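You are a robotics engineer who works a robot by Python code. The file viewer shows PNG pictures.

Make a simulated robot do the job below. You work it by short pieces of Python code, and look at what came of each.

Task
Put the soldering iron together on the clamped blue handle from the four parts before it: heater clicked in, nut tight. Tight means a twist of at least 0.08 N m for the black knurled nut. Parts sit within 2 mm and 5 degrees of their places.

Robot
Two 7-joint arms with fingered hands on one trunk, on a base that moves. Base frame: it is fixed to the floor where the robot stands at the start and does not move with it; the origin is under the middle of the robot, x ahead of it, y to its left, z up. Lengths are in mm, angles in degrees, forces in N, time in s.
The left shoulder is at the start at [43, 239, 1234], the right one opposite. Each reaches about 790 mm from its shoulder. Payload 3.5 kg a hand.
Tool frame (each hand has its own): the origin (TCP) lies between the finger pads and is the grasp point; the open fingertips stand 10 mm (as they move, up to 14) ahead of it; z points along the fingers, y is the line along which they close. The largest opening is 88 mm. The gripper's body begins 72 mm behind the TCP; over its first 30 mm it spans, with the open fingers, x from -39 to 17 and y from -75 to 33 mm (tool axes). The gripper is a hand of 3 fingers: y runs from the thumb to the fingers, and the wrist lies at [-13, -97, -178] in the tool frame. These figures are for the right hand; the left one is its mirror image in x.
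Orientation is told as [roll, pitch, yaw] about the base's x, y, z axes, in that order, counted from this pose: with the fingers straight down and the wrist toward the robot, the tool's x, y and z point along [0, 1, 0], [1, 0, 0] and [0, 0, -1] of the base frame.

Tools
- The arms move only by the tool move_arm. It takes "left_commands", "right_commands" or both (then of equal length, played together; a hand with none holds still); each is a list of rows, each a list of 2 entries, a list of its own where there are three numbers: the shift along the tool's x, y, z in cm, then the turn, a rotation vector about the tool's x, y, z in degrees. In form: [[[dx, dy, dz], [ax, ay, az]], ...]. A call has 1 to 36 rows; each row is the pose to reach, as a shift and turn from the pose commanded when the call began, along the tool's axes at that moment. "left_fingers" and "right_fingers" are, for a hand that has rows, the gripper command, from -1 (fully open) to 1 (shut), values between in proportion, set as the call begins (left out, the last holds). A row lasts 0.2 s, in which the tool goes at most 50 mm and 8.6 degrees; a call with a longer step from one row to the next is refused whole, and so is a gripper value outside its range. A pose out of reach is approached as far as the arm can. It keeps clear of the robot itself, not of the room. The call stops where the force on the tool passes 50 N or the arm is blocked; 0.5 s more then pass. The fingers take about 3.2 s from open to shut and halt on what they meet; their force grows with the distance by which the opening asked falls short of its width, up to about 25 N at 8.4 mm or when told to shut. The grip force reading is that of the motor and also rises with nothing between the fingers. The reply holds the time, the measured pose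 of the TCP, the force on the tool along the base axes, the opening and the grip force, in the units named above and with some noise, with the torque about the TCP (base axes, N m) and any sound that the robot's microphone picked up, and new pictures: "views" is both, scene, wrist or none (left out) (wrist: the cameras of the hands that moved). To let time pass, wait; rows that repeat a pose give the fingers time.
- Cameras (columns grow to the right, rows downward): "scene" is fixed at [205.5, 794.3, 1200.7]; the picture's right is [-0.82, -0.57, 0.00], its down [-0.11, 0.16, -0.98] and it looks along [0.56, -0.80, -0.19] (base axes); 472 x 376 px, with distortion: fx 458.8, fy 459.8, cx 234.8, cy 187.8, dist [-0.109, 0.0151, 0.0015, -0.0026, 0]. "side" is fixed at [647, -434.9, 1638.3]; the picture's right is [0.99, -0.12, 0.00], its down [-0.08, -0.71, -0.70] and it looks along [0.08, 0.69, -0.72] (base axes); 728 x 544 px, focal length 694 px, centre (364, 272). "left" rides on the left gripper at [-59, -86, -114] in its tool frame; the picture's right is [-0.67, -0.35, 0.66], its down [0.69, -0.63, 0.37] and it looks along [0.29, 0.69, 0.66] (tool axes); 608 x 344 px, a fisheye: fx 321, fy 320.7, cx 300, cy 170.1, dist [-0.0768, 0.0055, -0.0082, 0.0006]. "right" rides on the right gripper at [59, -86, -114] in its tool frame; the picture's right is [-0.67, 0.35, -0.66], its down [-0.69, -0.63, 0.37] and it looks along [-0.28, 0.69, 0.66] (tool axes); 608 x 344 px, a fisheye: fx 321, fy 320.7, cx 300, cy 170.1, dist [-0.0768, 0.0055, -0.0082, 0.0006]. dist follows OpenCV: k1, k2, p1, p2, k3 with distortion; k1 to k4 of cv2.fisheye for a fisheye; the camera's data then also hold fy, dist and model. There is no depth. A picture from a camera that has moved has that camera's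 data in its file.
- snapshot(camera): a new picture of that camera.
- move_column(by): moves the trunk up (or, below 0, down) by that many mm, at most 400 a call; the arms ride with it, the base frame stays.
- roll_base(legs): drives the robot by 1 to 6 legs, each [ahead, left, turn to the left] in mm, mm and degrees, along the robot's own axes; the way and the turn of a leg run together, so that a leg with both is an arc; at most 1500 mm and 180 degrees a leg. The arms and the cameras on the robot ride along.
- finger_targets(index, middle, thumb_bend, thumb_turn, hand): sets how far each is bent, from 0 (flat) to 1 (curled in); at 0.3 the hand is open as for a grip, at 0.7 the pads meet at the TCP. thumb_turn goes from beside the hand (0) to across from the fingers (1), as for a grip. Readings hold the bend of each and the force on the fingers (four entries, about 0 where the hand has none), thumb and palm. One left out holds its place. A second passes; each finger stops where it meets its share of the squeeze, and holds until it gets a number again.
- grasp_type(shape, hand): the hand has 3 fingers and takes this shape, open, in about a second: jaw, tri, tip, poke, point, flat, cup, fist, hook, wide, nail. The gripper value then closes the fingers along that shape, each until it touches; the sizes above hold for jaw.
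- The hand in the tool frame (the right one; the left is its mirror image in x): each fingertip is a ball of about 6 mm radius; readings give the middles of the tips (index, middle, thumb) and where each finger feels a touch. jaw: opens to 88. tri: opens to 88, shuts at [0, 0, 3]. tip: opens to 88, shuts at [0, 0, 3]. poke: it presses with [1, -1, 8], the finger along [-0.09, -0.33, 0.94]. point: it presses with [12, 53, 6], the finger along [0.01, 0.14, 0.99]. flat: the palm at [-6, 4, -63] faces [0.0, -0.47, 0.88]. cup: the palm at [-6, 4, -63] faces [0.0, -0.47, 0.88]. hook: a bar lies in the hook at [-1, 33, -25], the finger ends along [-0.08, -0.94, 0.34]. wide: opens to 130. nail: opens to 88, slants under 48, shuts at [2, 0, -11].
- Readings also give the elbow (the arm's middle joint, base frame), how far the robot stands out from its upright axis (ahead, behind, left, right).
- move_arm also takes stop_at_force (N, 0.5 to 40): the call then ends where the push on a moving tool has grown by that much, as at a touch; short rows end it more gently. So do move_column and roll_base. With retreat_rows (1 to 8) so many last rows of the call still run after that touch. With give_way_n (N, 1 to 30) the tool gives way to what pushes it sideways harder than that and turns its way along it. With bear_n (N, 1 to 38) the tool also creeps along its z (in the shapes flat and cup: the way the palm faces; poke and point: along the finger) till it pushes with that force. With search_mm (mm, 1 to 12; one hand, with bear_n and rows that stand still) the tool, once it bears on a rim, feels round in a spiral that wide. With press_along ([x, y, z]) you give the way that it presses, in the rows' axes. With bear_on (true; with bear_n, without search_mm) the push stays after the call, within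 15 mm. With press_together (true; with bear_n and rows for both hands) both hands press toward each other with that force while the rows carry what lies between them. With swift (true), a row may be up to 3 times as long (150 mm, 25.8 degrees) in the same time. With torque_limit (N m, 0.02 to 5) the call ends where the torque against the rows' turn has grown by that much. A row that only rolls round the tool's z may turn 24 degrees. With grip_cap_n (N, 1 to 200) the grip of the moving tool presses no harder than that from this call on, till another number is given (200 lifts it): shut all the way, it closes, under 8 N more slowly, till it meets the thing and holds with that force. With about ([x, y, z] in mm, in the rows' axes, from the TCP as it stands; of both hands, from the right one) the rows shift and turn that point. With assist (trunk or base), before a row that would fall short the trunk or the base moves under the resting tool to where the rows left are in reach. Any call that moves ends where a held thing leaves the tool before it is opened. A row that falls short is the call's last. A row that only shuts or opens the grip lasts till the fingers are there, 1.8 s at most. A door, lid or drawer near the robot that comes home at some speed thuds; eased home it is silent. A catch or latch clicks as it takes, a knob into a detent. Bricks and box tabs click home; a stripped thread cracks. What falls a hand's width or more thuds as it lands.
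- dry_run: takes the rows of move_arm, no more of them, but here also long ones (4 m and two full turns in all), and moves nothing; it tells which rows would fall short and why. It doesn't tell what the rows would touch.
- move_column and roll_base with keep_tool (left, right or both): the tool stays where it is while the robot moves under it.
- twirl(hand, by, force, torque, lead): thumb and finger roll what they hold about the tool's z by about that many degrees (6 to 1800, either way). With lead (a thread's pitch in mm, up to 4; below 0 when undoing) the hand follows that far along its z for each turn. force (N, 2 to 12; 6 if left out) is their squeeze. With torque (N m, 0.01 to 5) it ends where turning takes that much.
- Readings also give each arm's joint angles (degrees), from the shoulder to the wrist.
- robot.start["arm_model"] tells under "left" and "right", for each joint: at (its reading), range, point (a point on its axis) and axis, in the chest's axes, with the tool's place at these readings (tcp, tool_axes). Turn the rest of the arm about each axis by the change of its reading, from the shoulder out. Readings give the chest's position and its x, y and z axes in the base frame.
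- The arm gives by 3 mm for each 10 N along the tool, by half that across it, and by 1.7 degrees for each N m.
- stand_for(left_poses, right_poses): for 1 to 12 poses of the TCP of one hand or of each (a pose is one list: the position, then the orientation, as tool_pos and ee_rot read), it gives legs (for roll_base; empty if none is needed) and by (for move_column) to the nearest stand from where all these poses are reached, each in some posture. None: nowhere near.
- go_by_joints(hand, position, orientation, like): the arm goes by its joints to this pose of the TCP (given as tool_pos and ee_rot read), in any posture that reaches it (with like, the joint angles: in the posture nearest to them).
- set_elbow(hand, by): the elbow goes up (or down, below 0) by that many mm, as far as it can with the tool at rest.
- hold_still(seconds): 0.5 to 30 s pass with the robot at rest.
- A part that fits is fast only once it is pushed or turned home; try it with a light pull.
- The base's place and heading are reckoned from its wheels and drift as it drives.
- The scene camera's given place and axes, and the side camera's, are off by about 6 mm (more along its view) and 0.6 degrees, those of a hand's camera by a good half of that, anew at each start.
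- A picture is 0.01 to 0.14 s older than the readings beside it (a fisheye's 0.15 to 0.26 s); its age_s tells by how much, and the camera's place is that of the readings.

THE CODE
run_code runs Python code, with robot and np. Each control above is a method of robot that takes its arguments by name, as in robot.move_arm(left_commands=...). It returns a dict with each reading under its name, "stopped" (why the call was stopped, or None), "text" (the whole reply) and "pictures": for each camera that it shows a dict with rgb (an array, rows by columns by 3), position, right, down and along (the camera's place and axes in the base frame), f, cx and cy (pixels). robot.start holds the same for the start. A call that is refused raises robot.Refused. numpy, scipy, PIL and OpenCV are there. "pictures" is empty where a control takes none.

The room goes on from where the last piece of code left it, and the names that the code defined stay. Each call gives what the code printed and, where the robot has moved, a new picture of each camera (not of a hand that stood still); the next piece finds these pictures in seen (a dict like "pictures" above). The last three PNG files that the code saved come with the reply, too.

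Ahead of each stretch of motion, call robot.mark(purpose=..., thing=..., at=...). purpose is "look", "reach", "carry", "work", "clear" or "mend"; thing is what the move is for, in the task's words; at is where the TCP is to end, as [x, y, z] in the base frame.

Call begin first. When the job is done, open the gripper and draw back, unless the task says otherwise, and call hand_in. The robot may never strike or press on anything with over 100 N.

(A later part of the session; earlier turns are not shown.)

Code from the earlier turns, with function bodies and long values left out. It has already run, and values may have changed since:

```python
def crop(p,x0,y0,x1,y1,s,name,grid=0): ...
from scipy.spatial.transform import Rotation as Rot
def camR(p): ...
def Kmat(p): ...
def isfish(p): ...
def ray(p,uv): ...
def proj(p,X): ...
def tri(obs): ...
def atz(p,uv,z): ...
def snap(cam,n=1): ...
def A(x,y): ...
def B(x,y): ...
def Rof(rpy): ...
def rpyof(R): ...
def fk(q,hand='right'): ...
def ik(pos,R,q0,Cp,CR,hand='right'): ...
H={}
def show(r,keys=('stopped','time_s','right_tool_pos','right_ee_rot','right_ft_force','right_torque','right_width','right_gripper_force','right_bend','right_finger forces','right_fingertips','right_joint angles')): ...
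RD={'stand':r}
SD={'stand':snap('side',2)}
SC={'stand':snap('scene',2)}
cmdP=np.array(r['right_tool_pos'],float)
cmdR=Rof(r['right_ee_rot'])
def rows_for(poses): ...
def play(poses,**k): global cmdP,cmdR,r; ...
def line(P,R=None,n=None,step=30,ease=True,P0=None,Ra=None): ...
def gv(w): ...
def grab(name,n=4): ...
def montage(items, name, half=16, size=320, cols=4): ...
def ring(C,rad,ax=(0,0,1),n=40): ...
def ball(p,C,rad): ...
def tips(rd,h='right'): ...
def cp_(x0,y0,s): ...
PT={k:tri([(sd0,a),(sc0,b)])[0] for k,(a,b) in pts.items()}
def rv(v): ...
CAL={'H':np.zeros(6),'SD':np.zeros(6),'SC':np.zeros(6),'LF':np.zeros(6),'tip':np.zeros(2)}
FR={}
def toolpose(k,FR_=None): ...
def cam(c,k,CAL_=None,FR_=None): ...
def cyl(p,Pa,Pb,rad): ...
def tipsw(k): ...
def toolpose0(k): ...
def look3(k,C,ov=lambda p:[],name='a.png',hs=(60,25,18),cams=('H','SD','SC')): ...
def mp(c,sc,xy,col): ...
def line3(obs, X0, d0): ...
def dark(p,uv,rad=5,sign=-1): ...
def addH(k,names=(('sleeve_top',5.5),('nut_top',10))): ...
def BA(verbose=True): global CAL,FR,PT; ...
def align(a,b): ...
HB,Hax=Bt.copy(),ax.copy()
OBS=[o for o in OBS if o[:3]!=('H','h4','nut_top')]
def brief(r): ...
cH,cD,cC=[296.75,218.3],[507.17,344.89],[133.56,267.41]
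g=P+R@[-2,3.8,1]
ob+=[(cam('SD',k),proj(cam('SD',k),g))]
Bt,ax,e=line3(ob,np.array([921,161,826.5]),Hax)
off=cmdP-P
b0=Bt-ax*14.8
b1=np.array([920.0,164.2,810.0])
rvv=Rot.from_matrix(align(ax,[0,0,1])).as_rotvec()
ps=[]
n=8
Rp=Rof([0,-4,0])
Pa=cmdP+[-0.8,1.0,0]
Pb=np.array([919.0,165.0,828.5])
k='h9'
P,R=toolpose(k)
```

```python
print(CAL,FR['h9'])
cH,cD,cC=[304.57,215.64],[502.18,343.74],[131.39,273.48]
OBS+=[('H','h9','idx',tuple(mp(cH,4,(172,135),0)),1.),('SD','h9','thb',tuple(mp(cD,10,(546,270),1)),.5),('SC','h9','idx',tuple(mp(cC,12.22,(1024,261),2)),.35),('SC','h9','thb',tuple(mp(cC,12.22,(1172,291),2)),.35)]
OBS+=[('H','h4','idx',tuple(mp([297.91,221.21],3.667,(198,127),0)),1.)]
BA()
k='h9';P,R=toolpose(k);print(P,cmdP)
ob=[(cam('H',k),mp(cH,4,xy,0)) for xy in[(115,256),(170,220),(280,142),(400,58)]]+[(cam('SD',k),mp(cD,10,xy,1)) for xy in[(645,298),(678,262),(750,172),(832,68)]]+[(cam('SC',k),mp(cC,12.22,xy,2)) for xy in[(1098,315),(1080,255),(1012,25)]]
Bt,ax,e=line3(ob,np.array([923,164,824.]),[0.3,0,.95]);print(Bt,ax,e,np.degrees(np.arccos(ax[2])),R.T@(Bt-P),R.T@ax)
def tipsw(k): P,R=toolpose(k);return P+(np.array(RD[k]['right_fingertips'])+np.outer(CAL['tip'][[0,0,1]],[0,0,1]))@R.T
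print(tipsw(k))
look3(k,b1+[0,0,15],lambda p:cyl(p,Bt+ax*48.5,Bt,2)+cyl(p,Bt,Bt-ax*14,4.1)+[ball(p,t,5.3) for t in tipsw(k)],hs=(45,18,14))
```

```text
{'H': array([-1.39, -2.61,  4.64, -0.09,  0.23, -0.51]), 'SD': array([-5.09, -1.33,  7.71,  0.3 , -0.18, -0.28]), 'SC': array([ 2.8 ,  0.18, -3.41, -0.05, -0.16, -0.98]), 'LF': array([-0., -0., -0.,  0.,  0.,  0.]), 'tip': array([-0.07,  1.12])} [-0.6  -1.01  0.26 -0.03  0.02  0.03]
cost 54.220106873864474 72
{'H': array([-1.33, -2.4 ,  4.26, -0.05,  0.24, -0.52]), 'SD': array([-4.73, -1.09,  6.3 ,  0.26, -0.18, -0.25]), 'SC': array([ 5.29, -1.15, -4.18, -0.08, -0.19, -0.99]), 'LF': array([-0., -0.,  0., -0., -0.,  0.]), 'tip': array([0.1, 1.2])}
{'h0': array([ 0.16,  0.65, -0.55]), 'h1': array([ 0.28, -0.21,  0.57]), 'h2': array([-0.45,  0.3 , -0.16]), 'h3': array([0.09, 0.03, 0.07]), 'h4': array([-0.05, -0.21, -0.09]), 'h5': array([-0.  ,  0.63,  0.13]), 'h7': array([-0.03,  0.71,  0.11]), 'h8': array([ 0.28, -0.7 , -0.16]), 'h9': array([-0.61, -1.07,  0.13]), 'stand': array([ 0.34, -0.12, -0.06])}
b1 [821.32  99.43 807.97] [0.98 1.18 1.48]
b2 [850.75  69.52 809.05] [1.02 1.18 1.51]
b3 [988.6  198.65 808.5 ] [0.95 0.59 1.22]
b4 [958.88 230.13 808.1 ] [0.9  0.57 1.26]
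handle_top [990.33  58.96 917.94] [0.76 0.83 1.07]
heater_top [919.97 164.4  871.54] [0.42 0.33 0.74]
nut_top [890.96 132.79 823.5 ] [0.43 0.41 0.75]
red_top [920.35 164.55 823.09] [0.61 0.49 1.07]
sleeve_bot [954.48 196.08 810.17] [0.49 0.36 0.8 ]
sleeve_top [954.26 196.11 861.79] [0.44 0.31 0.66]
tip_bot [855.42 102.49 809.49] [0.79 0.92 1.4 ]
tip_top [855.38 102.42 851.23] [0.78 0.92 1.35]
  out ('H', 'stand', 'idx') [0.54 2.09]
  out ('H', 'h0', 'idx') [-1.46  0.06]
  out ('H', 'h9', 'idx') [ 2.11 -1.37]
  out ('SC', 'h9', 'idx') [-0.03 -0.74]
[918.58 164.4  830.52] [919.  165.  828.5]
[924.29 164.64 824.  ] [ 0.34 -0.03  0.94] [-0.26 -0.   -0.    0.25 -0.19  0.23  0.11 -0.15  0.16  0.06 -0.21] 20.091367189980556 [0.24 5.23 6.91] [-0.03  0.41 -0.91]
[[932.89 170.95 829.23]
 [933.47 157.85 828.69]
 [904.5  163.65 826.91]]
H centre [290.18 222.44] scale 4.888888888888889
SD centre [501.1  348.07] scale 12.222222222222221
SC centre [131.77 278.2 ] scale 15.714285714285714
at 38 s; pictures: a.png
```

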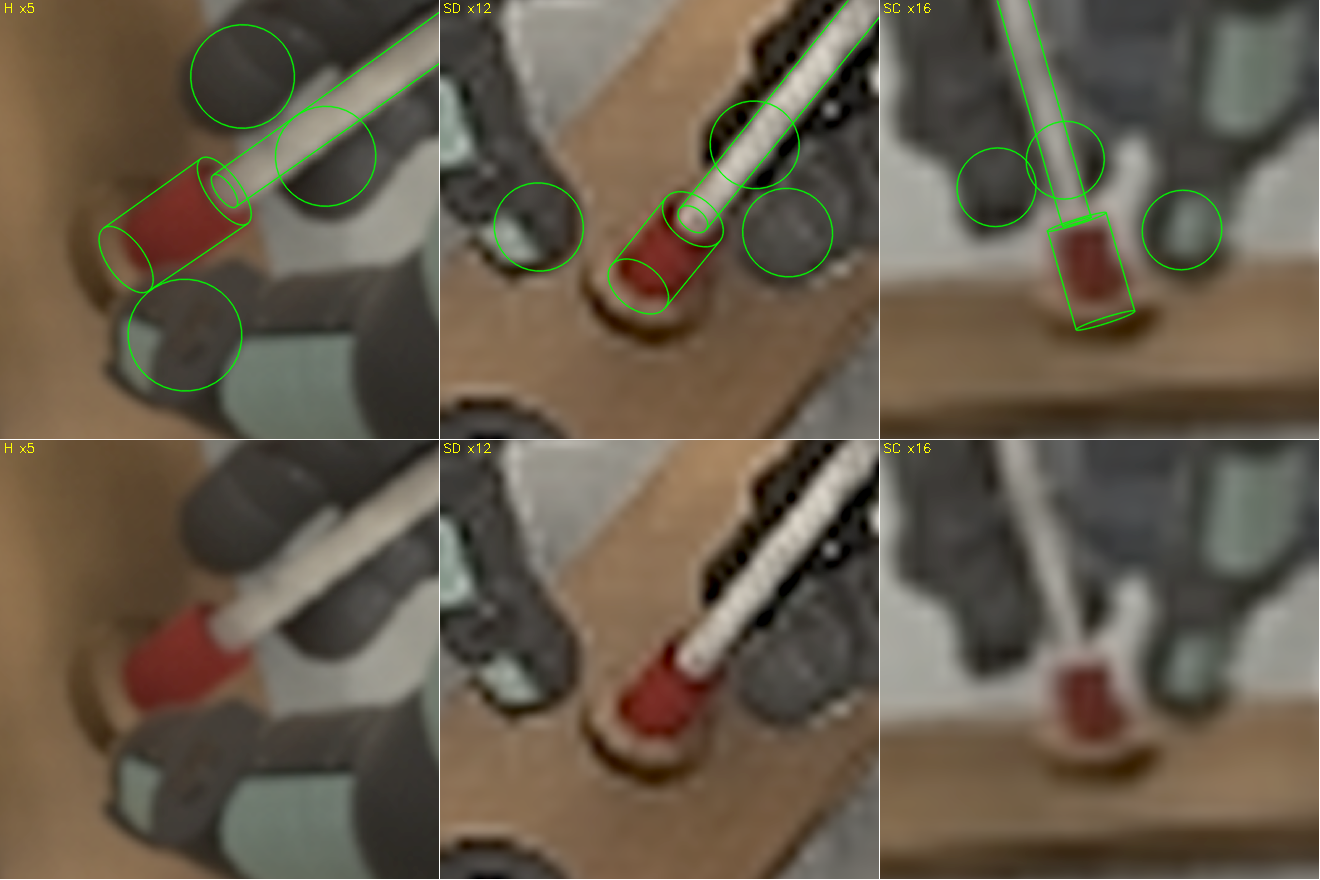

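```python
play(line(cmdP+[0.4,0.1,-6.8],Rof([0,-2,0]),n=2),stop_at_force=6)
play([(cmdP,cmdR)]*6,right_fingers=gv(2),grip_cap_n=7)
grab('h10');k='h10';addH(k)
P,R=toolpose(k);print(P,cmdP,R.T@(PT['red_top']-P))
b1=np.array([920.3,164.5,809.5])
look3(k,b1+[0,0,25],lambda p:cyl(p,b1+[0,0,62],b1+[0,0,13.5],2)+cyl(p,b1+[0,0,13.5],b1,4.1)+[ball(p,t,5.3) for t in tipsw(k)],hs=(55,22,18))
```

```text
time_s: 38.4
right_tool_pos: [918.6, 163.8, 824.2]
right_ee_rot: [-0.1, -2.0, -0.3]
right_ft_force: [0.5, 0.4, -0.6]
right_torque: [-0.02, -0.01, -0.02]
right_width: 18.1
right_gripper_force: 0.0
right_shape: tri
right_bend: [0.63, 0.62, 0.62, 1.0]
right_finger forces: [0.1, 0.1, 0.0, 0.0, 0.0, 0.1]
right_fingertips: [[6.5, 14.2, 2.2], [-6.6, 14.7, 2.8], [-0.7, -14.3, 1.4]]
right_joint angles: [25.5, 19.5, -32.9, 94.7, 27.3, -84.9, 67.5]
right_elbow: [589.1, -27.3, 969.3]
right joints allow a turn about the tool's z of: [60.0, -140.0]
time_s: 40.6
right_tool_pos: [920.4, 163.5, 824.0]
right_ee_rot: [-0.2, -2.0, -0.3]
right_ft_force: [1.7, -3.0, 1.0]
right_mean force: [1.46, -0.81, 0.0]
right_torque: [-0.01, 0.01, -0.01]
right_width: 8.2
right_gripper_force: 7.1
right_shape: tri
right_bend: [0.7, 0.67, 0.66, 1.0]
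right_finger forces: [1.5, 5.7, 0.0, 0.0, 3.0, 0.0]
right_fingertips: [[7.4, 7.9, 2.4], [-8.0, 9.4, 3.6], [1.0, -6.4, 0.6]]
right_touch: [[3.4, 5.9, 3.6], [-3.6, 6.2, 8.1], [0.7, -2.0, 1.9]]
right_joint angles: [25.6, 19.5, -32.9, 94.6, 27.2, -84.9, 67.5]
right_elbow: [589.1, -27.3, 969.3]
right joints allow a turn about the tool's z of: [60.0, -140.0]
sleeve_top [327.13  94.78] [328.15  93.48]
nut_top [320.34 305.23] [320.58 303.92]
[920.21 163.58 824.03] [919.4 165.1 821.7] [0.97 0.1  0.94]
H centre [310.46 212.7 ] scale 4.0
SD centre [502.16 343.93] scale 10.0
SC centre [131.28 274.04] scale 12.222222222222221
at 41 s; pictures: scene, right, side, a.png
```

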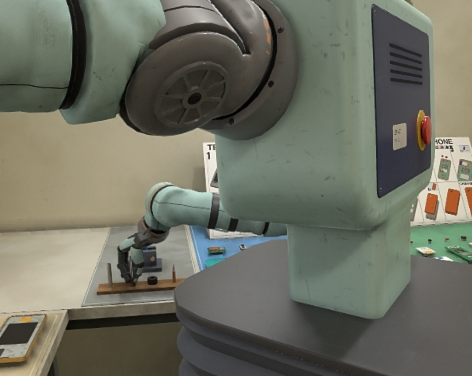

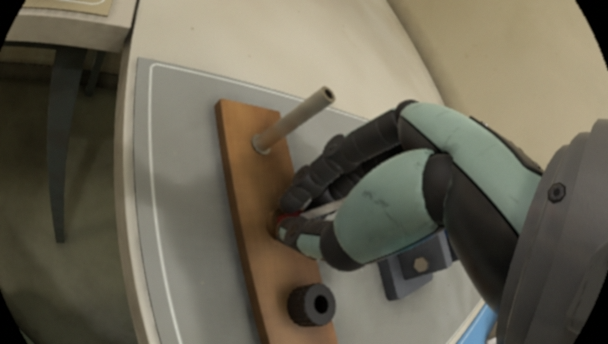

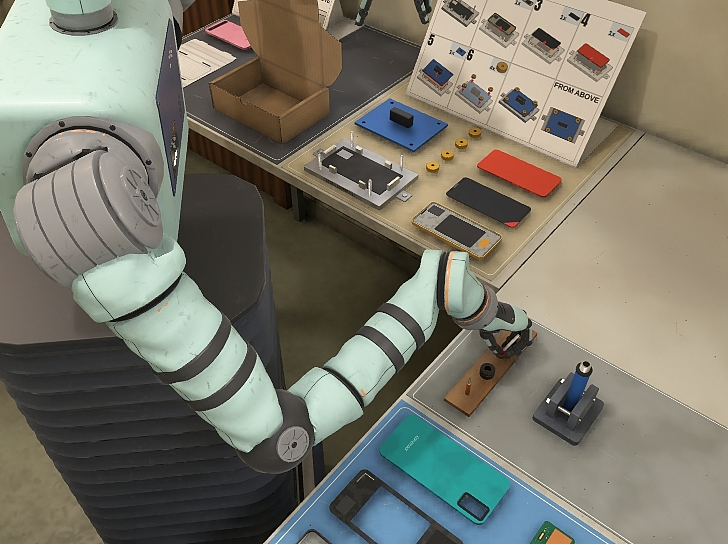

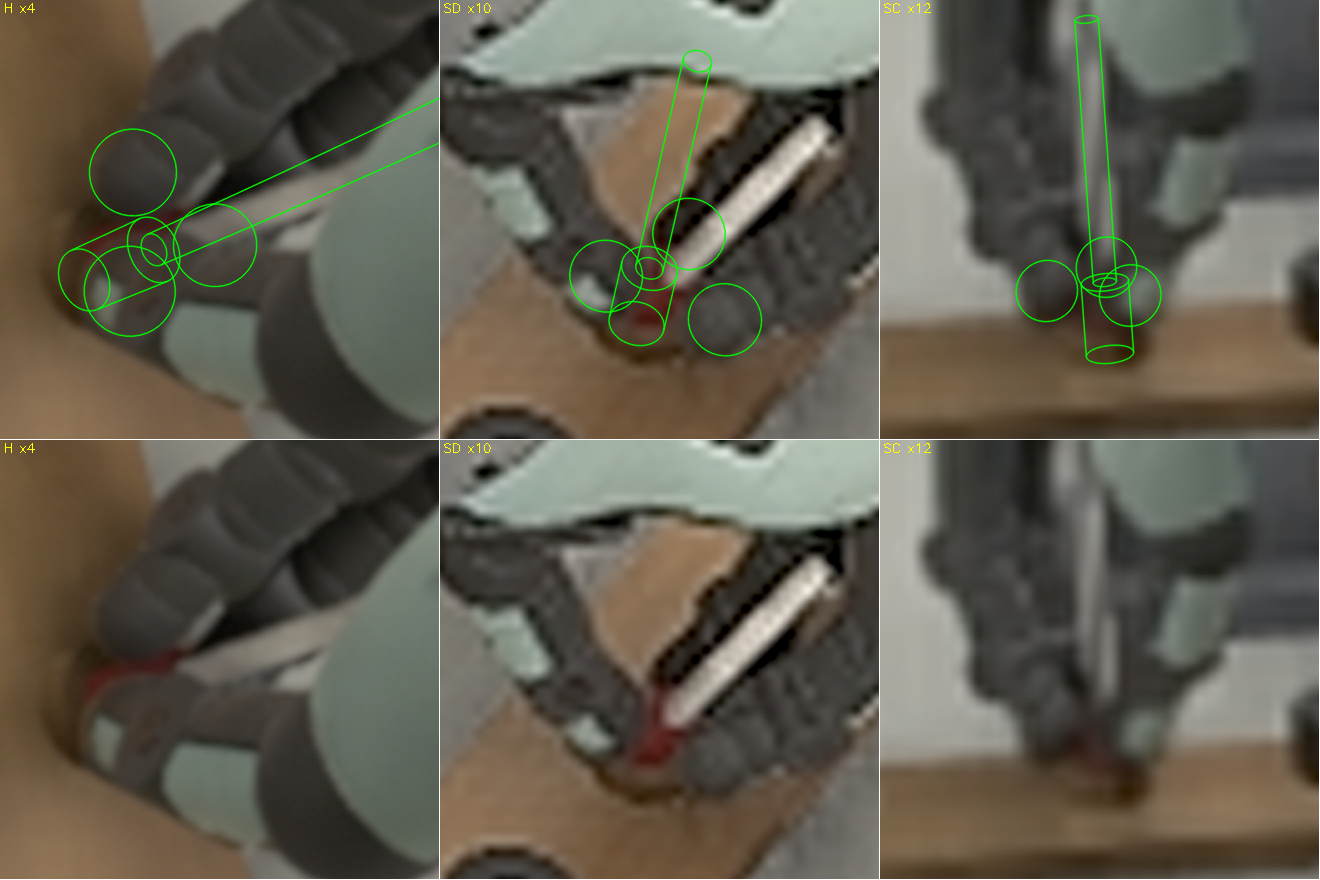

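```python
Pn=cmdP+[-2.0,1.0,1.6]
play([(cmdP,cmdR)]*2+line(Pn,Rof([0,-4,0]),n=2)+[(Pn,Rof([0,-4,0]))],right_fingers=gv(12.5))
play([(cmdP,cmdR)]*4,right_fingers=gv(6.5))
grab('h11');k='h11';addH(k);BA(False)
P,R=toolpose(k);print(P,cmdP,R.T@(PT['red_top']-P))
look3(k,b1+[0,0,25],lambda p:cyl(p,b1+[0,0,62],b1+[0,0,13.5],2)+cyl(p,b1+[0,0,13.5],b1,4.1)+[ball(p,t,5.3) for t in tipsw(k)],hs=(55,22,18))
```

```text
time_s: 42.3
right_tool_pos: [915.1, 165.5, 825.0]
right_ee_rot: [0.2, -3.8, -0.3]
right_ft_force: [-0.3, 0.0, 0.0]
right_torque: [-0.03, 0.0, 0.0]
right_width: 14.2
right_gripper_force: 0.0
right_shape: tri
right_bend: [0.65, 0.65, 0.64, 1.0]
right_finger forces: [0.1, 0.0, 0.0, 0.0, 0.1, 0.1]
right_fingertips: [[7.0, 12.4, 3.1], [-6.5, 11.4, 3.5], [0.0, -12.6, 1.7]]
right_joint angles: [24.5, 19.8, -33.5, 96.0, 25.0, -83.3, 68.1]
right_elbow: [582.6, -27.8, 969.4]
right joints allow a turn about the tool's z of: [50.0, -160.0]
time_s: 43.7
right_tool_pos: [915.3, 165.6, 825.1]
right_ee_rot: [0.2, -3.8, -0.3]
right_ft_force: [-0.1, -0.1, 0.0]
right_mean force: [-0.1, -0.15, 0.11]
right_torque: [-0.01, 0.02, 0.0]
right_width: 8.5
right_gripper_force: 5.6
right_shape: tri
right_bend: [0.68, 0.69, 0.66, 1.0]
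right_finger forces: [1.4, 1.4, 0.1, 0.0, 2.2, 0.0]
right_fingertips: [[6.7, 9.4, 2.8], [-6.9, 8.0, 3.1], [-0.4, -5.4, 0.9]]
right_touch: [[3.4, 5.7, 2.8], [-4.1, 5.1, 3.6], [-0.2, -0.9, 0.9]]
right_joint angles: [24.5, 19.8, -33.5, 96.0, 25.0, -83.3, 68.1]
right_elbow: [582.6, -27.8, 969.4]
right joints allow a turn about the tool's z of: [50.0, -160.0]
sleeve_top [328.18  95.23] [328.6   95.89]
nut_top [325.07 299.71] [324.37 301.72]
cost 59.04113163687799 76
  out ('H', 'stand', 'idx') [0.57 2.05]
  out ('H', 'h0', 'idx') [-1.45  0.07]
  out ('H', 'h8', 'sleeve_top') [0.85 0.27]
  out ('H', 'h8', 'nut_top') [-0.75 -0.19]
  out ('H', 'h9', 'idx') [ 2.12 -1.36]
  out ('SC', 'h9', 'idx') [-0.04 -0.75]
[916.76 165.55 825.25] [917.4 166.1 823.3] [-1.    3.4   2.41]
H centre [313.76 210.43] scale 4.0
SD centre [502.2 343.9] scale 10.0
SC centre [131.25 274.03] scale 12.222222222222221
at 44 s; pictures: scene, side, a.png
```

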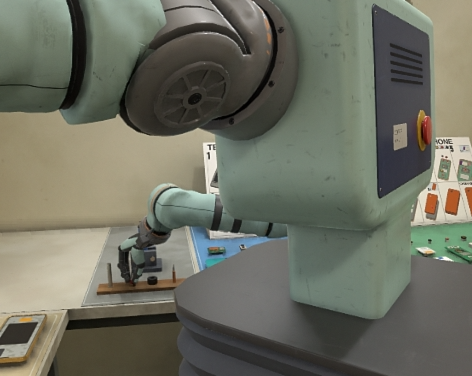

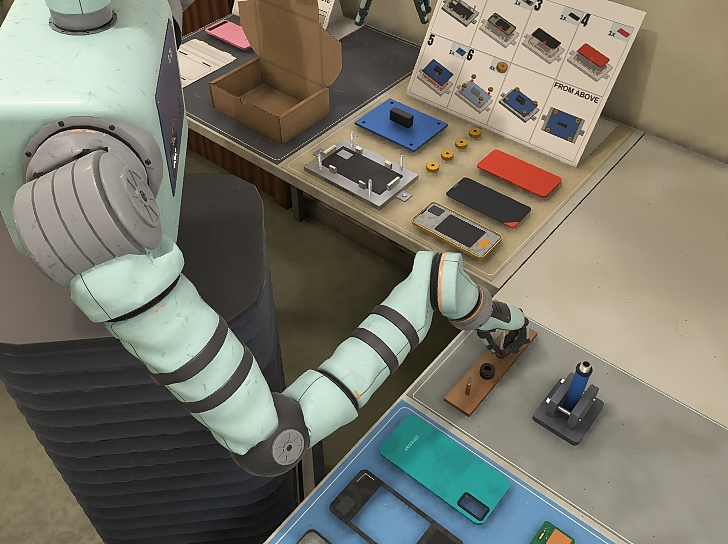

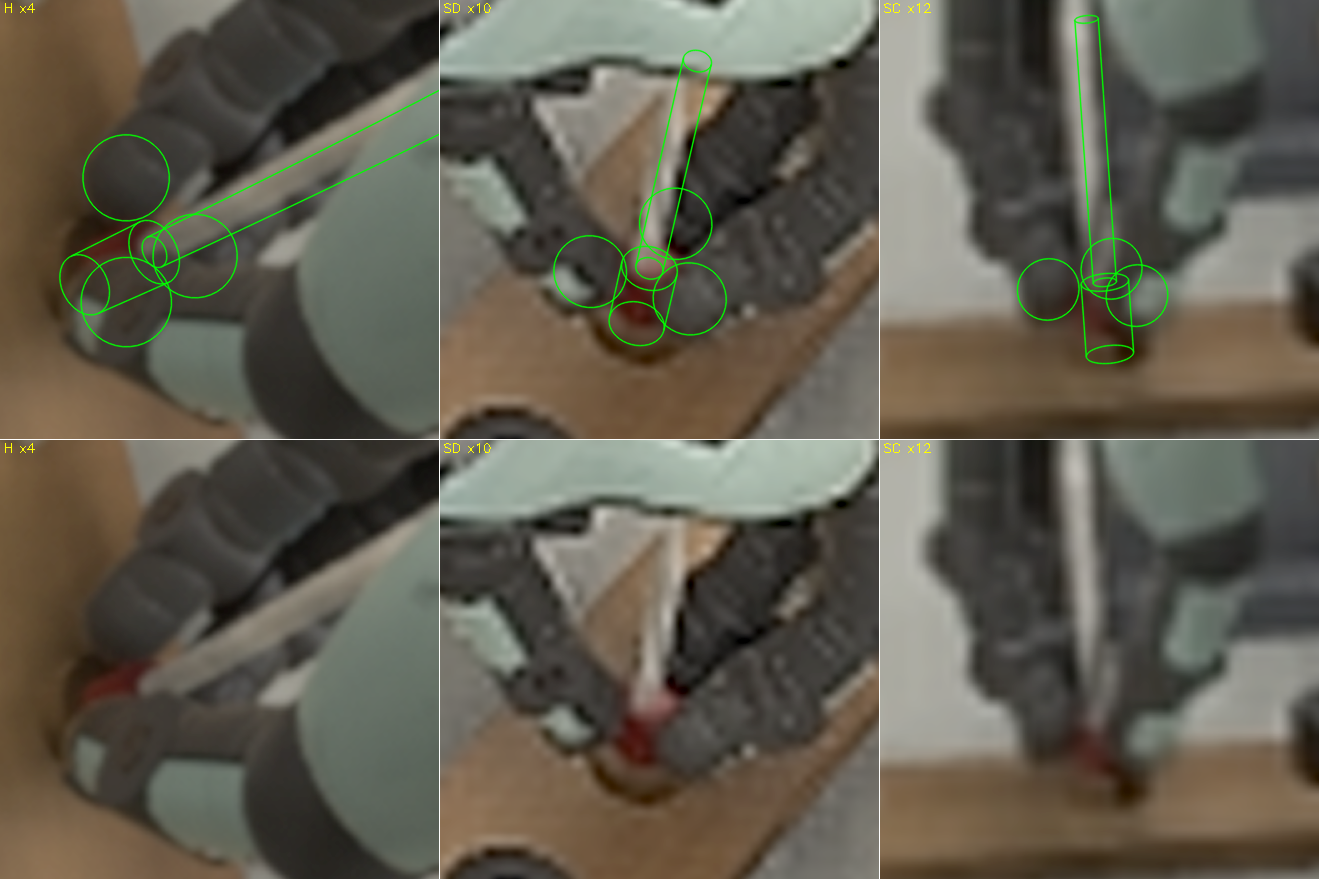

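```python
k='h11';P,R=toolpose(k)
cH,cD,cC=[313.76,210.43],[502.2,343.9],[131.25,274.03]
ob=[(cam('H',k),mp(cH,4,xy,0)) for xy in[(160,238),(280,168),(400,98)]]+[(cam('SD',k),mp(cD,10,xy,1)) for xy in[(651,250),(662,190),(680,100)]]+[(cam('SC',k),mp(cC,12.22,xy,2)) for xy in[(1094,240),(1085,130),(1076,20)]]
Bt,ax,e=line3(ob,np.array([920,164,823.3]),[0,0,1]);print(Bt,ax,e,R.T@(Bt-P),R.T@ax)
aT=R.T@ax;bT=R.T@(Bt-ax*13.6-P)
Rc=align(cmdR@aT,[0,0,1])@cmdR
HN=PT['handle_top'].copy()
OFF=np.array([0.3,0.6,-1.6])
Pt=HN+[0,0,12]-Rc@bT+OFF
def bez(cps,Ra,Rb,n,r0=0.15,r1=0.9):
    from math import comb
    cps=np.array(cps,float);m=len(cps)-1;rvv=Rot.from_matrix(Ra.T@Rb).as_rotvec();out=[]
    for i in range(1,n+1):
        s=i/n;s=s*s*(3-2*s);u=np.clip((s-r0)/(r1-r0),0,1)
        out.append((sum(comb(m,j)*s**j*(1-s)**(m-j)*cps[j] for j in range(m+1)),Ra@Rot.from_rotvec(rvv*u).as_matrix()))
    return out
P1=cmdP+[0,0,10]
ps=[(cmdP+[0,0,4],cmdR),(P1,cmdR)]+bez([P1,P1+[0,0,120],Pt+[-25,35,35],Pt],cmdR,Rc,12)
print([p[0].round(0) for p in ps])
robot.mark(purpose="carry",thing="heater",at=(Pt-[0,0,16]).round(0).tolist())
play(ps)
grab('i0');k='i0';P,R=toolpose(k);print(P,cmdP)
def heater(p,b,a): return cyl(p,b+a*62,b+a*13.6,2)+cyl(p,b+a*13.6,b,4.2)
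look3(k,HN+[0,0,22],lambda p:heater(p,P+R@bT,R@aT)+[proj(p,ring(HN,4.6)),proj(p,ring(HN,7))],hs=(70,28,20))
```

```text
[920.62 165.76 823.3 ] [-0.01  0.04  1.  ] [ 0.14 -0.35 -0.61 -0.02 -0.01  0.21  0.04  0.29  0.52] [0.23 3.73 2.2 ] [ 0.04  0.05 -1.  ]
[array([917., 166., 827.]), array([917., 166., 833.]), array([917., 166., 840.]), array([918., 165., 858.]), array([920., 161., 883.]), array([925., 153., 908.]), array([933., 141., 930.]), array([943., 126., 947.]), array([954., 109., 956.]), array([965.,  92., 958.]), array([974.,  78., 956.]), array([981.,  68., 951.]), array([985.,  61., 946.]), array([987.,  59., 944.])]
time_s: 46.2
right_tool_pos: [967.3, 82.6, 960.0]
right_ee_rot: [2.2, -2.9, -0.2]
right_ft_force: [0.2, -0.4, 0.0]
right_torque: [0.03, 0.01, 0.0]
right_width: 7.4
right_gripper_force: 0.1
right_shape: tri
right_bend: [0.68, 0.68, 0.66, 1.0]
right_finger forces: [0.0, 0.0, 0.1, 0.0, 0.0, 0.0]
right_fingertips: [[6.7, 9.4, 2.8], [-8.0, 8.2, 2.7], [0.4, -9.7, 2.4]]
right_joint angles: [33.6, 26.0, -14.4, 101.3, 50.4, -101.5, 59.8]
right_elbow: [631.9, -58.5, 1009.8]
right joints allow a turn about the tool's z of: [120.0, -140.0]
heard: thud
stopped in row 11 (right hand): the held thing left the tool; the commanded pose is now the measured one
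[968.25  83.12 959.93] [967.3  82.6 960. ]
H centre [316.27 229.77] scale 3.142857142857143
SD centre [589.63 352.81] scale 7.857142857142857
SC centre [141.18 211.7 ] scale 11.0
at 46 s; pictures: scene, right, side, a.png
```

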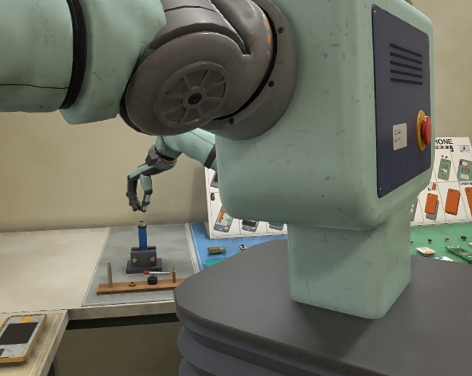

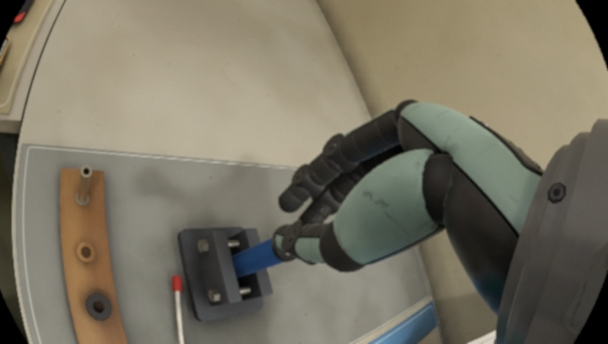

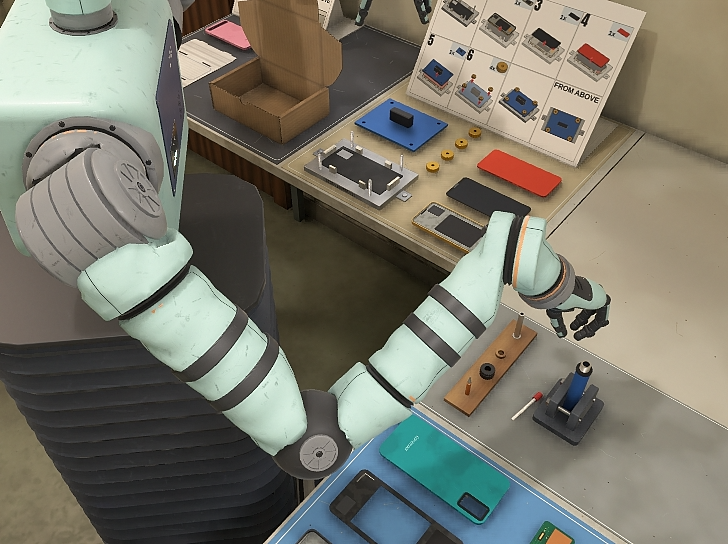

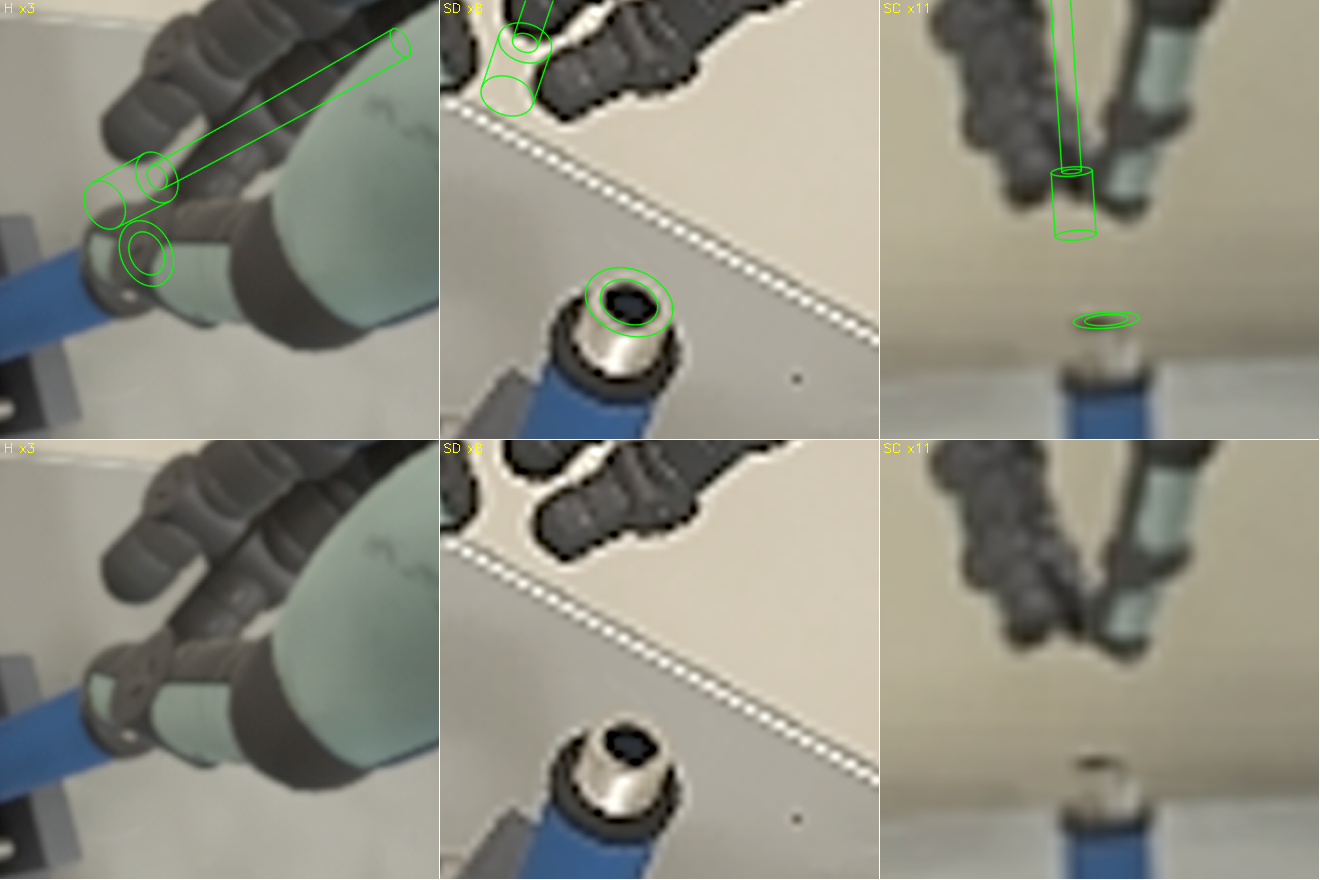

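```python
r=robot.hold_still(seconds=1.5);grab('f0');k='f0';addH(k,(('sleeve_top',4),('nut_top',7)))
print(np.abs(SD['f0']['rgb'][385:430,500:550].astype(int)-SD['i0']['rgb'][385:430,500:550]).max())
crop(H[k],50,160,290,344,5,'a.png',10)
crop(SD[k],430,295,620,455,6,'b.png',10)
crop(SC[k],85,210,205,305,9,'c.png',10)
```

```text
sleeve_top [ 82.39 169.7 ] [ 82.22 169.48]
nut_top [ 94.37 305.55] [ 94.16 307.85]
26
at 48 s; pictures: scene, side, a.png, b.png, c.png
```

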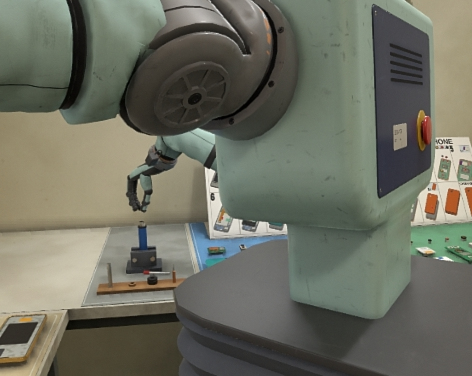

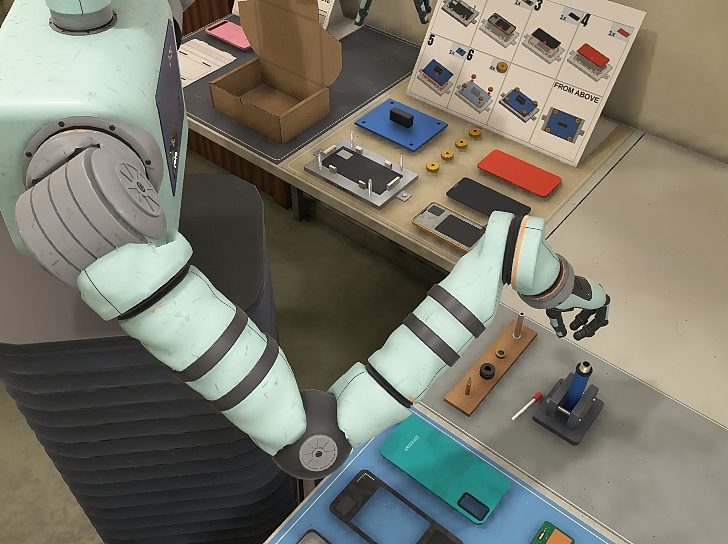

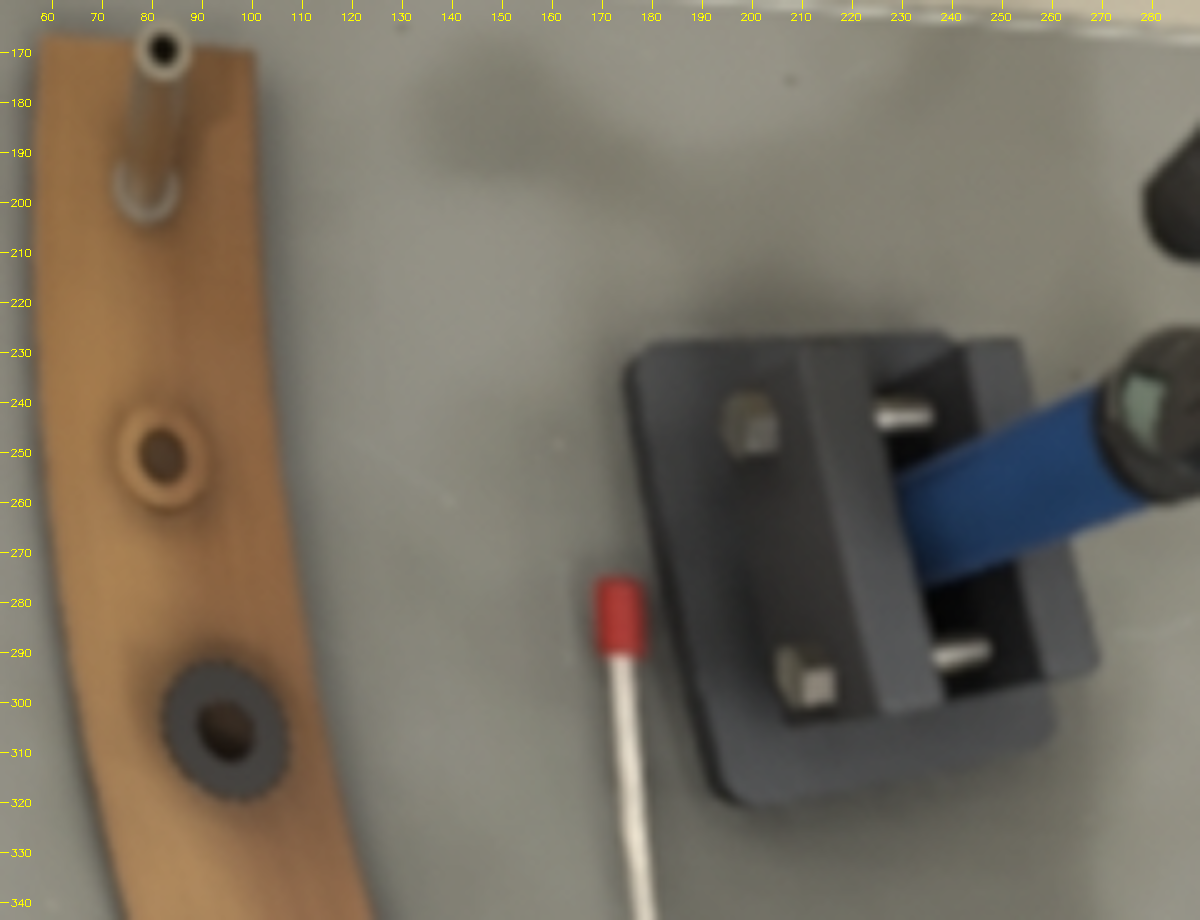

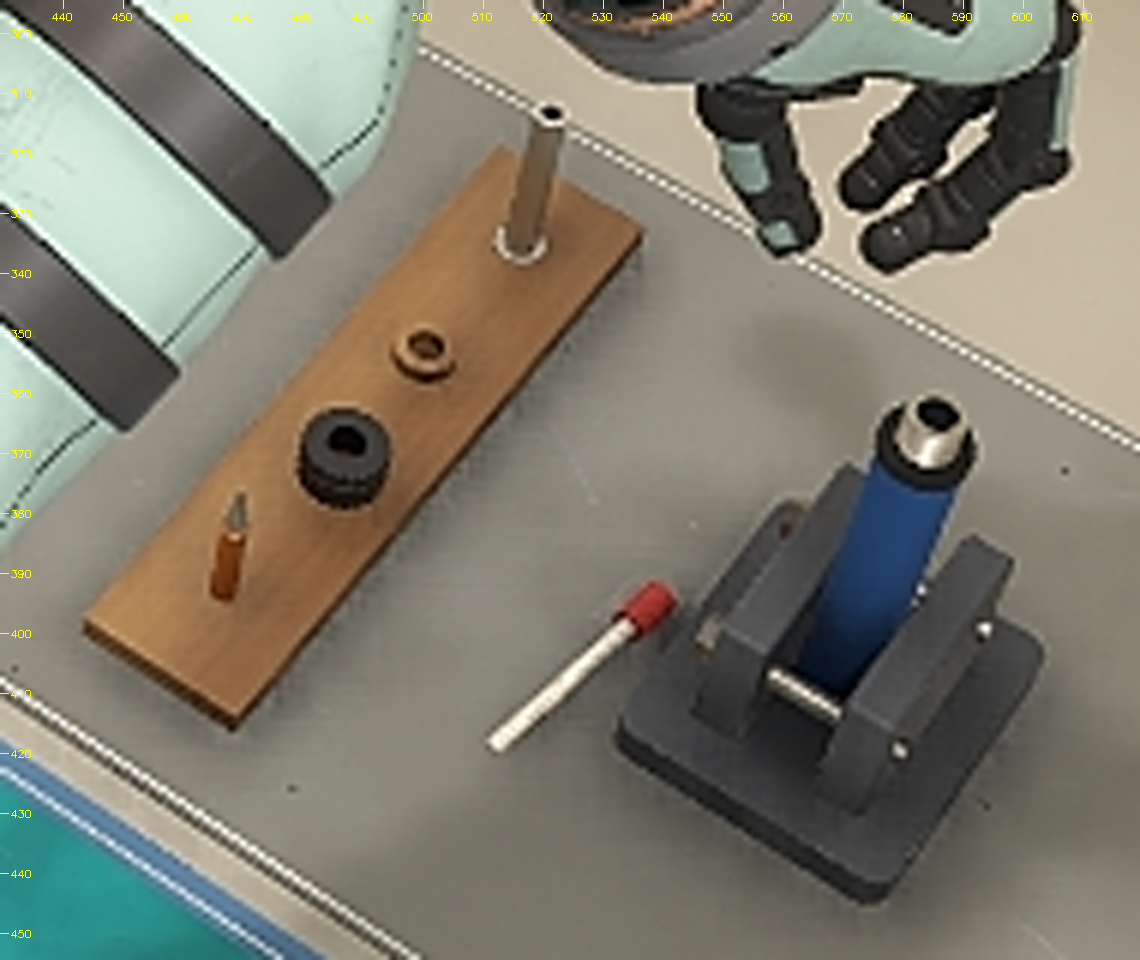

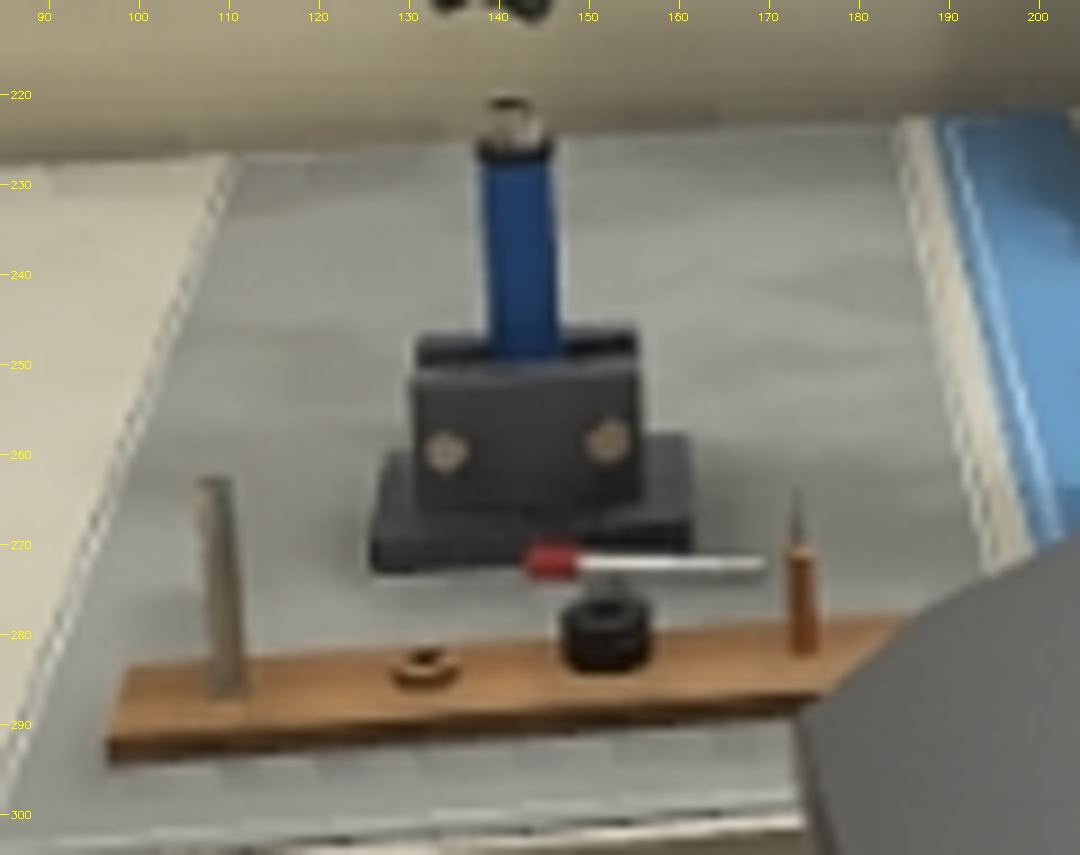

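```python
hf=cp_(50,160,5)
OBS=[o for o in OBS if o[:3]!=('H','f0','nut_top')]+[('H','f0','nut_top',hf(226,730),.5),('H','f0','b3',hf(256,50),1),('H','f0','b4',hf(40,36),1)]
new={'socket':[('H',hf(163,456)),('SD',A(425,346)),('SC',B(425,657))],
'ly_joint':[('H',hf(621,654)),('SD',A(628,625)),('SC',B(579,562))],
'ly_end':[('SD',A(494,745)),('SC',B(766,564))],
'ly_plug':[('H',hf(619,580)),('SD',A(665,593)),('SC',B(524,561))],
'jawA':[('H',hf(881,713)),('SD',A(723,624)),('SC',B(641,362))],
'jawB':[('H',hf(798,346)),('SD',A(847,461)),('SC',B(409,378))],
'jawC':[('H',hf(1101,670)),('SD',A(893,735)),('SC',B(636,323))],
'jawD':[('H',hf(1019,338)),('SD',A(1015,559)),('SC',B(417,333))],
'footA':[('H',hf(726,808)),('SD',A(614,722)),('SC',B(696,515))],
'footB':[('H',hf(635,343)),('SC',B(368,535))]}
for n,l in new.items():
    PT[n]=tri([(cam(c,'f0'),uv) for c,uv in l])[0]
    if not n.startswith('foot'): OBS+=[(c,'f0',n,uv,.9 if c=='H' else .5) for c,uv in l]
BA();print(PT['footA'],PT['footB'])
d=PT['ly_end']-PT['ly_plug'];print(d,np.linalg.norm(d),np.degrees(np.arctan2(d[1],d[0])))
```

```text
cost 62.73021991580532 103
{'H': array([-1.46, -2.36,  4.4 , -0.08,  0.27, -0.45]), 'SD': array([-5.04, -2.1 ,  5.47,  0.19, -0.18, -0.22]), 'SC': array([ 7.94,  1.2 , -3.35, -0.02, -0.41, -1.01]), 'LF': array([ 0., -0.,  0.,  0., -0.,  0.]), 'tip': array([0.19, 1.27])}
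{'f0': array([ 0.15,  0.  , -0.  ]), 'h0': array([ 0.1 ,  0.63, -0.54]), 'h1': array([ 0.22, -0.22,  0.61]), 'h10': array([-0.62, -0.19, -0.28]), 'h11': array([ 0.82,  0.12, -0.03]), 'h2': array([-0.5 ,  0.29, -0.11]), 'h3': array([0.08, 0.07, 0.07]), 'h4': array([-0.03, -0.2 , -0.07]), 'h5': array([0.02, 0.64, 0.15]), 'h7': array([-0.01,  0.72,  0.14]), 'h8': array([ 0.17, -0.69, -0.08]), 'h9': array([-0.71, -1.06,  0.21]), 'stand': array([ 0.28, -0.11, -0.1 ])}
b1 [821.27  99.44 807.76] [0.94 1.14 1.45]
b2 [850.66  69.48 808.86] [0.97 1.13 1.49]
b3 [988.48 198.72 808.54] [0.86 0.53 1.16]
b4 [958.56 230.17 808.32] [0.82 0.53 1.2 ]
handle_top [990.1   58.74 917.91] [0.7  0.73 1.01]
heater_top [919.92 164.37 871.49] [0.41 0.32 0.72]
jawA [954.25  54.18 850.49] [0.76 0.66 1.14]
jawB [997.29  94.72 849.71] [0.81 0.65 1.19]
jawC [984.14  22.89 848.08] [0.85 0.74 1.18]
jawD [1026.79   63.71  849.04] [0.91 0.72 1.22]
ly_end [909.74  56.49 805.12] [0.9  0.96 1.35]
ly_joint [949.74  83.94 806.25] [0.78 0.67 1.23]
ly_plug [961.    91.31 806.66] [0.79 0.67 1.24]
nut_top [891.08 132.6  823.2 ] [0.41 0.36 0.69]
red_top [920.3  164.52 823.08] [0.61 0.48 1.05]
sleeve_bot [954.32 196.09 810.23] [0.47 0.33 0.77]
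sleeve_top [954.07 196.13 861.9 ] [0.4  0.28 0.63]
socket [920.46 164.46 814.76] [0.72 0.67 1.19]
tip_bot [855.34 102.47 809.33] [0.76 0.88 1.38]
tip_top [855.31 102.4  851.05] [0.75 0.88 1.33]
  out ('H', 'stand', 'idx') [0.61 2.17]
  out ('H', 'h0', 'idx') [-1.46  0.12]
  out ('H', 'h8', 'sleeve_top') [0.86 0.27]
  out ('H', 'h8', 'nut_top') [-0.77 -0.19]
  out ('H', 'h9', 'idx') [ 2.11 -1.33]
  out ('SC', 'h9', 'idx') [-0.07 -0.77]
[936.02  55.49 812.39] [996.56 112.94 813.25]
[-51.26 -34.81  -1.54] 61.98261268780414 -145.81608235137148
at 48 s; pictures: none, as the robot has not moved
```

```python
u=PT['ly_plug']-PT['ly_end'];u/=np.linalg.norm(u)
Gl=PT['ly_end']+u*9;psi=np.degrees(np.arctan2(u[1],u[0]))-90;print(Gl,psi)
Rl=Rof([0,0,psi])
def Rside(al,xs=-1):
    z=np.array([np.cos(np.radians(al)),np.sin(np.radians(al)),0]);x=np.array([0,0,xs*1.]);return np.c_[x,np.cross(z,x),z]
def chest(r): return np.array(r['chest position']),np.array(r['chest axes']).T
def track(ps,every=1):
    q=np.array(r['right_joint angles']);cp,cr=chest(r)
    for i,(P,R) in enumerate(ps):
        q,e=ik(P,R,q,cp,cr)
        if i%every==0 or i==len(ps)-1: print(i,P.round(0),q.round(0),round(e,1),(cr@fk(q)[2][3]+cp).round(0))
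for al in(0,-30,-60,-90):
    a=[(np.array([Gl[0],Gl[1],940]),Rl),(np.array([Gl[0],Gl[1],797]),Rl),(np.array([Gl[0],Gl[1],950]),Rl),(np.array([990,59,985.]),Rside(al)),(np.array([990,59,958.]),Rside(al))]
    print('==',al,np.degrees(Rot.from_matrix(Rl.T@Rside(al)).magnitude()));print(robot.dry_run(right_commands=rows_for(a))['text'])
    track(a[:3]+line(a[3][0],a[3][1],n=12,P0=a[2][0],Ra=Rl,ease=False),2)
```

```text
[917.18  61.55 805.34] -55.81608235137149
== 0 156.01038384246033
every row is in reach
right fingertips at the last pose, as now bent (base frame): [[994.0, 69.0, 950.0], [994.0, 69.0, 965.0], [993.0, 50.0, 957.0]]
0 [917.  62. 940.] [  31.   -4.   -2.  100.   14. -135.  102.] 0.0 [609.  84. 973.]
2 [917.  62. 950.] [  32.   -6.    1.  101.   11. -135.   98.] 0.0 [611.  96. 976.]
4 [929.  61. 956.] [  28.    8.  -18.  104.    9. -124.   90.] 0.0 [602.  27. 967.]
6 [941.  61. 962.] [  28.   24.  -35.  108.    3. -110.   82.] 0.0 [602. -48. 984.]
8 [954.  60. 968.] [ 32.  40. -50. 110.  -7. -94.  76.] 0.0 [ 609. -112. 1025.]
10 [966.  60. 973.] [ 38.  52. -64. 109. -22. -75.  72.] 0.0 [ 618. -156. 1077.]
12 [978.  59. 979.] [ 45.  61. -76. 105. -45. -57.  73.] 0.0 [ 625. -180. 1126.]
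14 [990.  59. 985.] [ 56.  67. -88.  97. -77. -43.  87.] 0.0 [ 639. -187. 1172.]
== -30 135.8683605376394
every row is in reach
right fingertips at the last pose, as now bent (base frame): [[998.0, 66.0, 950.0], [998.0, 66.0, 965.0], [988.0, 50.0, 957.0]]
0 [917.  62. 940.] [  31.   -4.   -2.  100.   14. -135.  102.] 0.0 [609.  84. 973.]
2 [917.  62. 950.] [  32.   -6.    1.  101.   11. -135.   98.] 0.0 [611.  96. 976.]
4 [929.  61. 956.] [  31.    4.  -15.  100.    9. -130.   90.] 0.0 [613.  49. 973.]
6 [941.  61. 962.] [  32.   16.  -29.  101.    7. -122.   82.] 0.0 [619.  -2. 982.]
8 [954.  60. 968.] [  34.   27.  -43.  102.    3. -113.   74.] 0.0 [ 629.  -53. 1005.]
10 [966.  60. 973.] [  39.   38.  -57.  104.   -2. -102.   65.] 0.0 [ 641.  -97. 1041.]
12 [978.  59. 979.] [ 46.  48. -70. 105. -11. -89.  57.] 0.0 [ 651. -131. 1085.]
14 [990.  59. 985.] [ 53.  56. -83. 105. -22. -73.  49.] 0.0 [ 659. -155. 1132.]
== -60 117.6145372915247
every row is in reach
right fingertips at the last pose, as now bent (base frame): [[1000.0, 62.0, 950.0], [1000.0, 62.0, 965.0], [983.0, 53.0, 957.0]]
0 [917.  62. 940.] [  31.   -4.   -2.  100.   14. -135.  102.] 0.0 [609.  84. 973.]
2 [917.  62. 950.] [  32.   -6.    1.  101.   11. -135.   98.] 0.0 [611.  96. 976.]
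4 [929.  61. 956.] [  34.    1.  -11.   96.    9. -134.   92.] 0.0 [623.  69. 980.]
6 [941.  61. 962.] [  36.    8.  -22.   93.    8. -132.   84.] 0.0 [635.  40. 987.]
8 [954.  60. 968.] [  38.   15.  -34.   91.    7. -128.   76.] 0.0 [647.  10. 999.]
10 [966.  60. 973.] [  41.   22.  -47.   90.    6. -123.   66.] 0.0 [ 659.  -20. 1017.]
12 [978.  59. 979.] [  45.   30.  -59.   92.    4. -116.   57.] 0.0 [ 671.  -50. 1041.]
14 [990.  59. 985.] [  50.   37.  -71.   94.    2. -108.   47.] 0.0 [ 682.  -78. 1073.]
== -90 102.65467380786617
every row is in reach
right fingertips at the last pose, as now bent (base frame): [[1000.0, 57.0, 950.0], [1000.0, 57.0, 965.0], [981.0, 58.0, 957.0]]
0 [917.  62. 940.] [  31.   -4.   -2.  100.   14. -135.  102.] 0.0 [609.  84. 973.]
2 [917.  62. 950.] [  32.   -6.    1.  101.   11. -135.   98.] 0.0 [611.  96. 976.]
4 [929.  61. 956.] [  36.   -3.   -6.   92.    9. -138.   94.] 0.0 [632.  86. 989.]
6 [941.  61. 962.] [  40.    1.  -14.   84.    7. -139.   88.] 0.0 [ 651.   76. 1001.]
8 [954.  60. 968.] [  44.    4.  -23.   76.    7. -139.   81.] 0.0 [ 666.   67. 1014.]
10 [966.  60. 973.] [  47.    8.  -33.   70.    6. -137.   73.] 0.0 [ 679.   58. 1026.]
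12 [978.  59. 979.] [  50.   11.  -43.   66.    6. -134.   63.] 0.0 [ 689.   47. 1037.]
14 [990.  59. 985.] [  52.   15.  -55.   64.    6. -130.   53.] 0.0 [ 697.   33. 1047.]
at 48 s; pictures: scene, side
```

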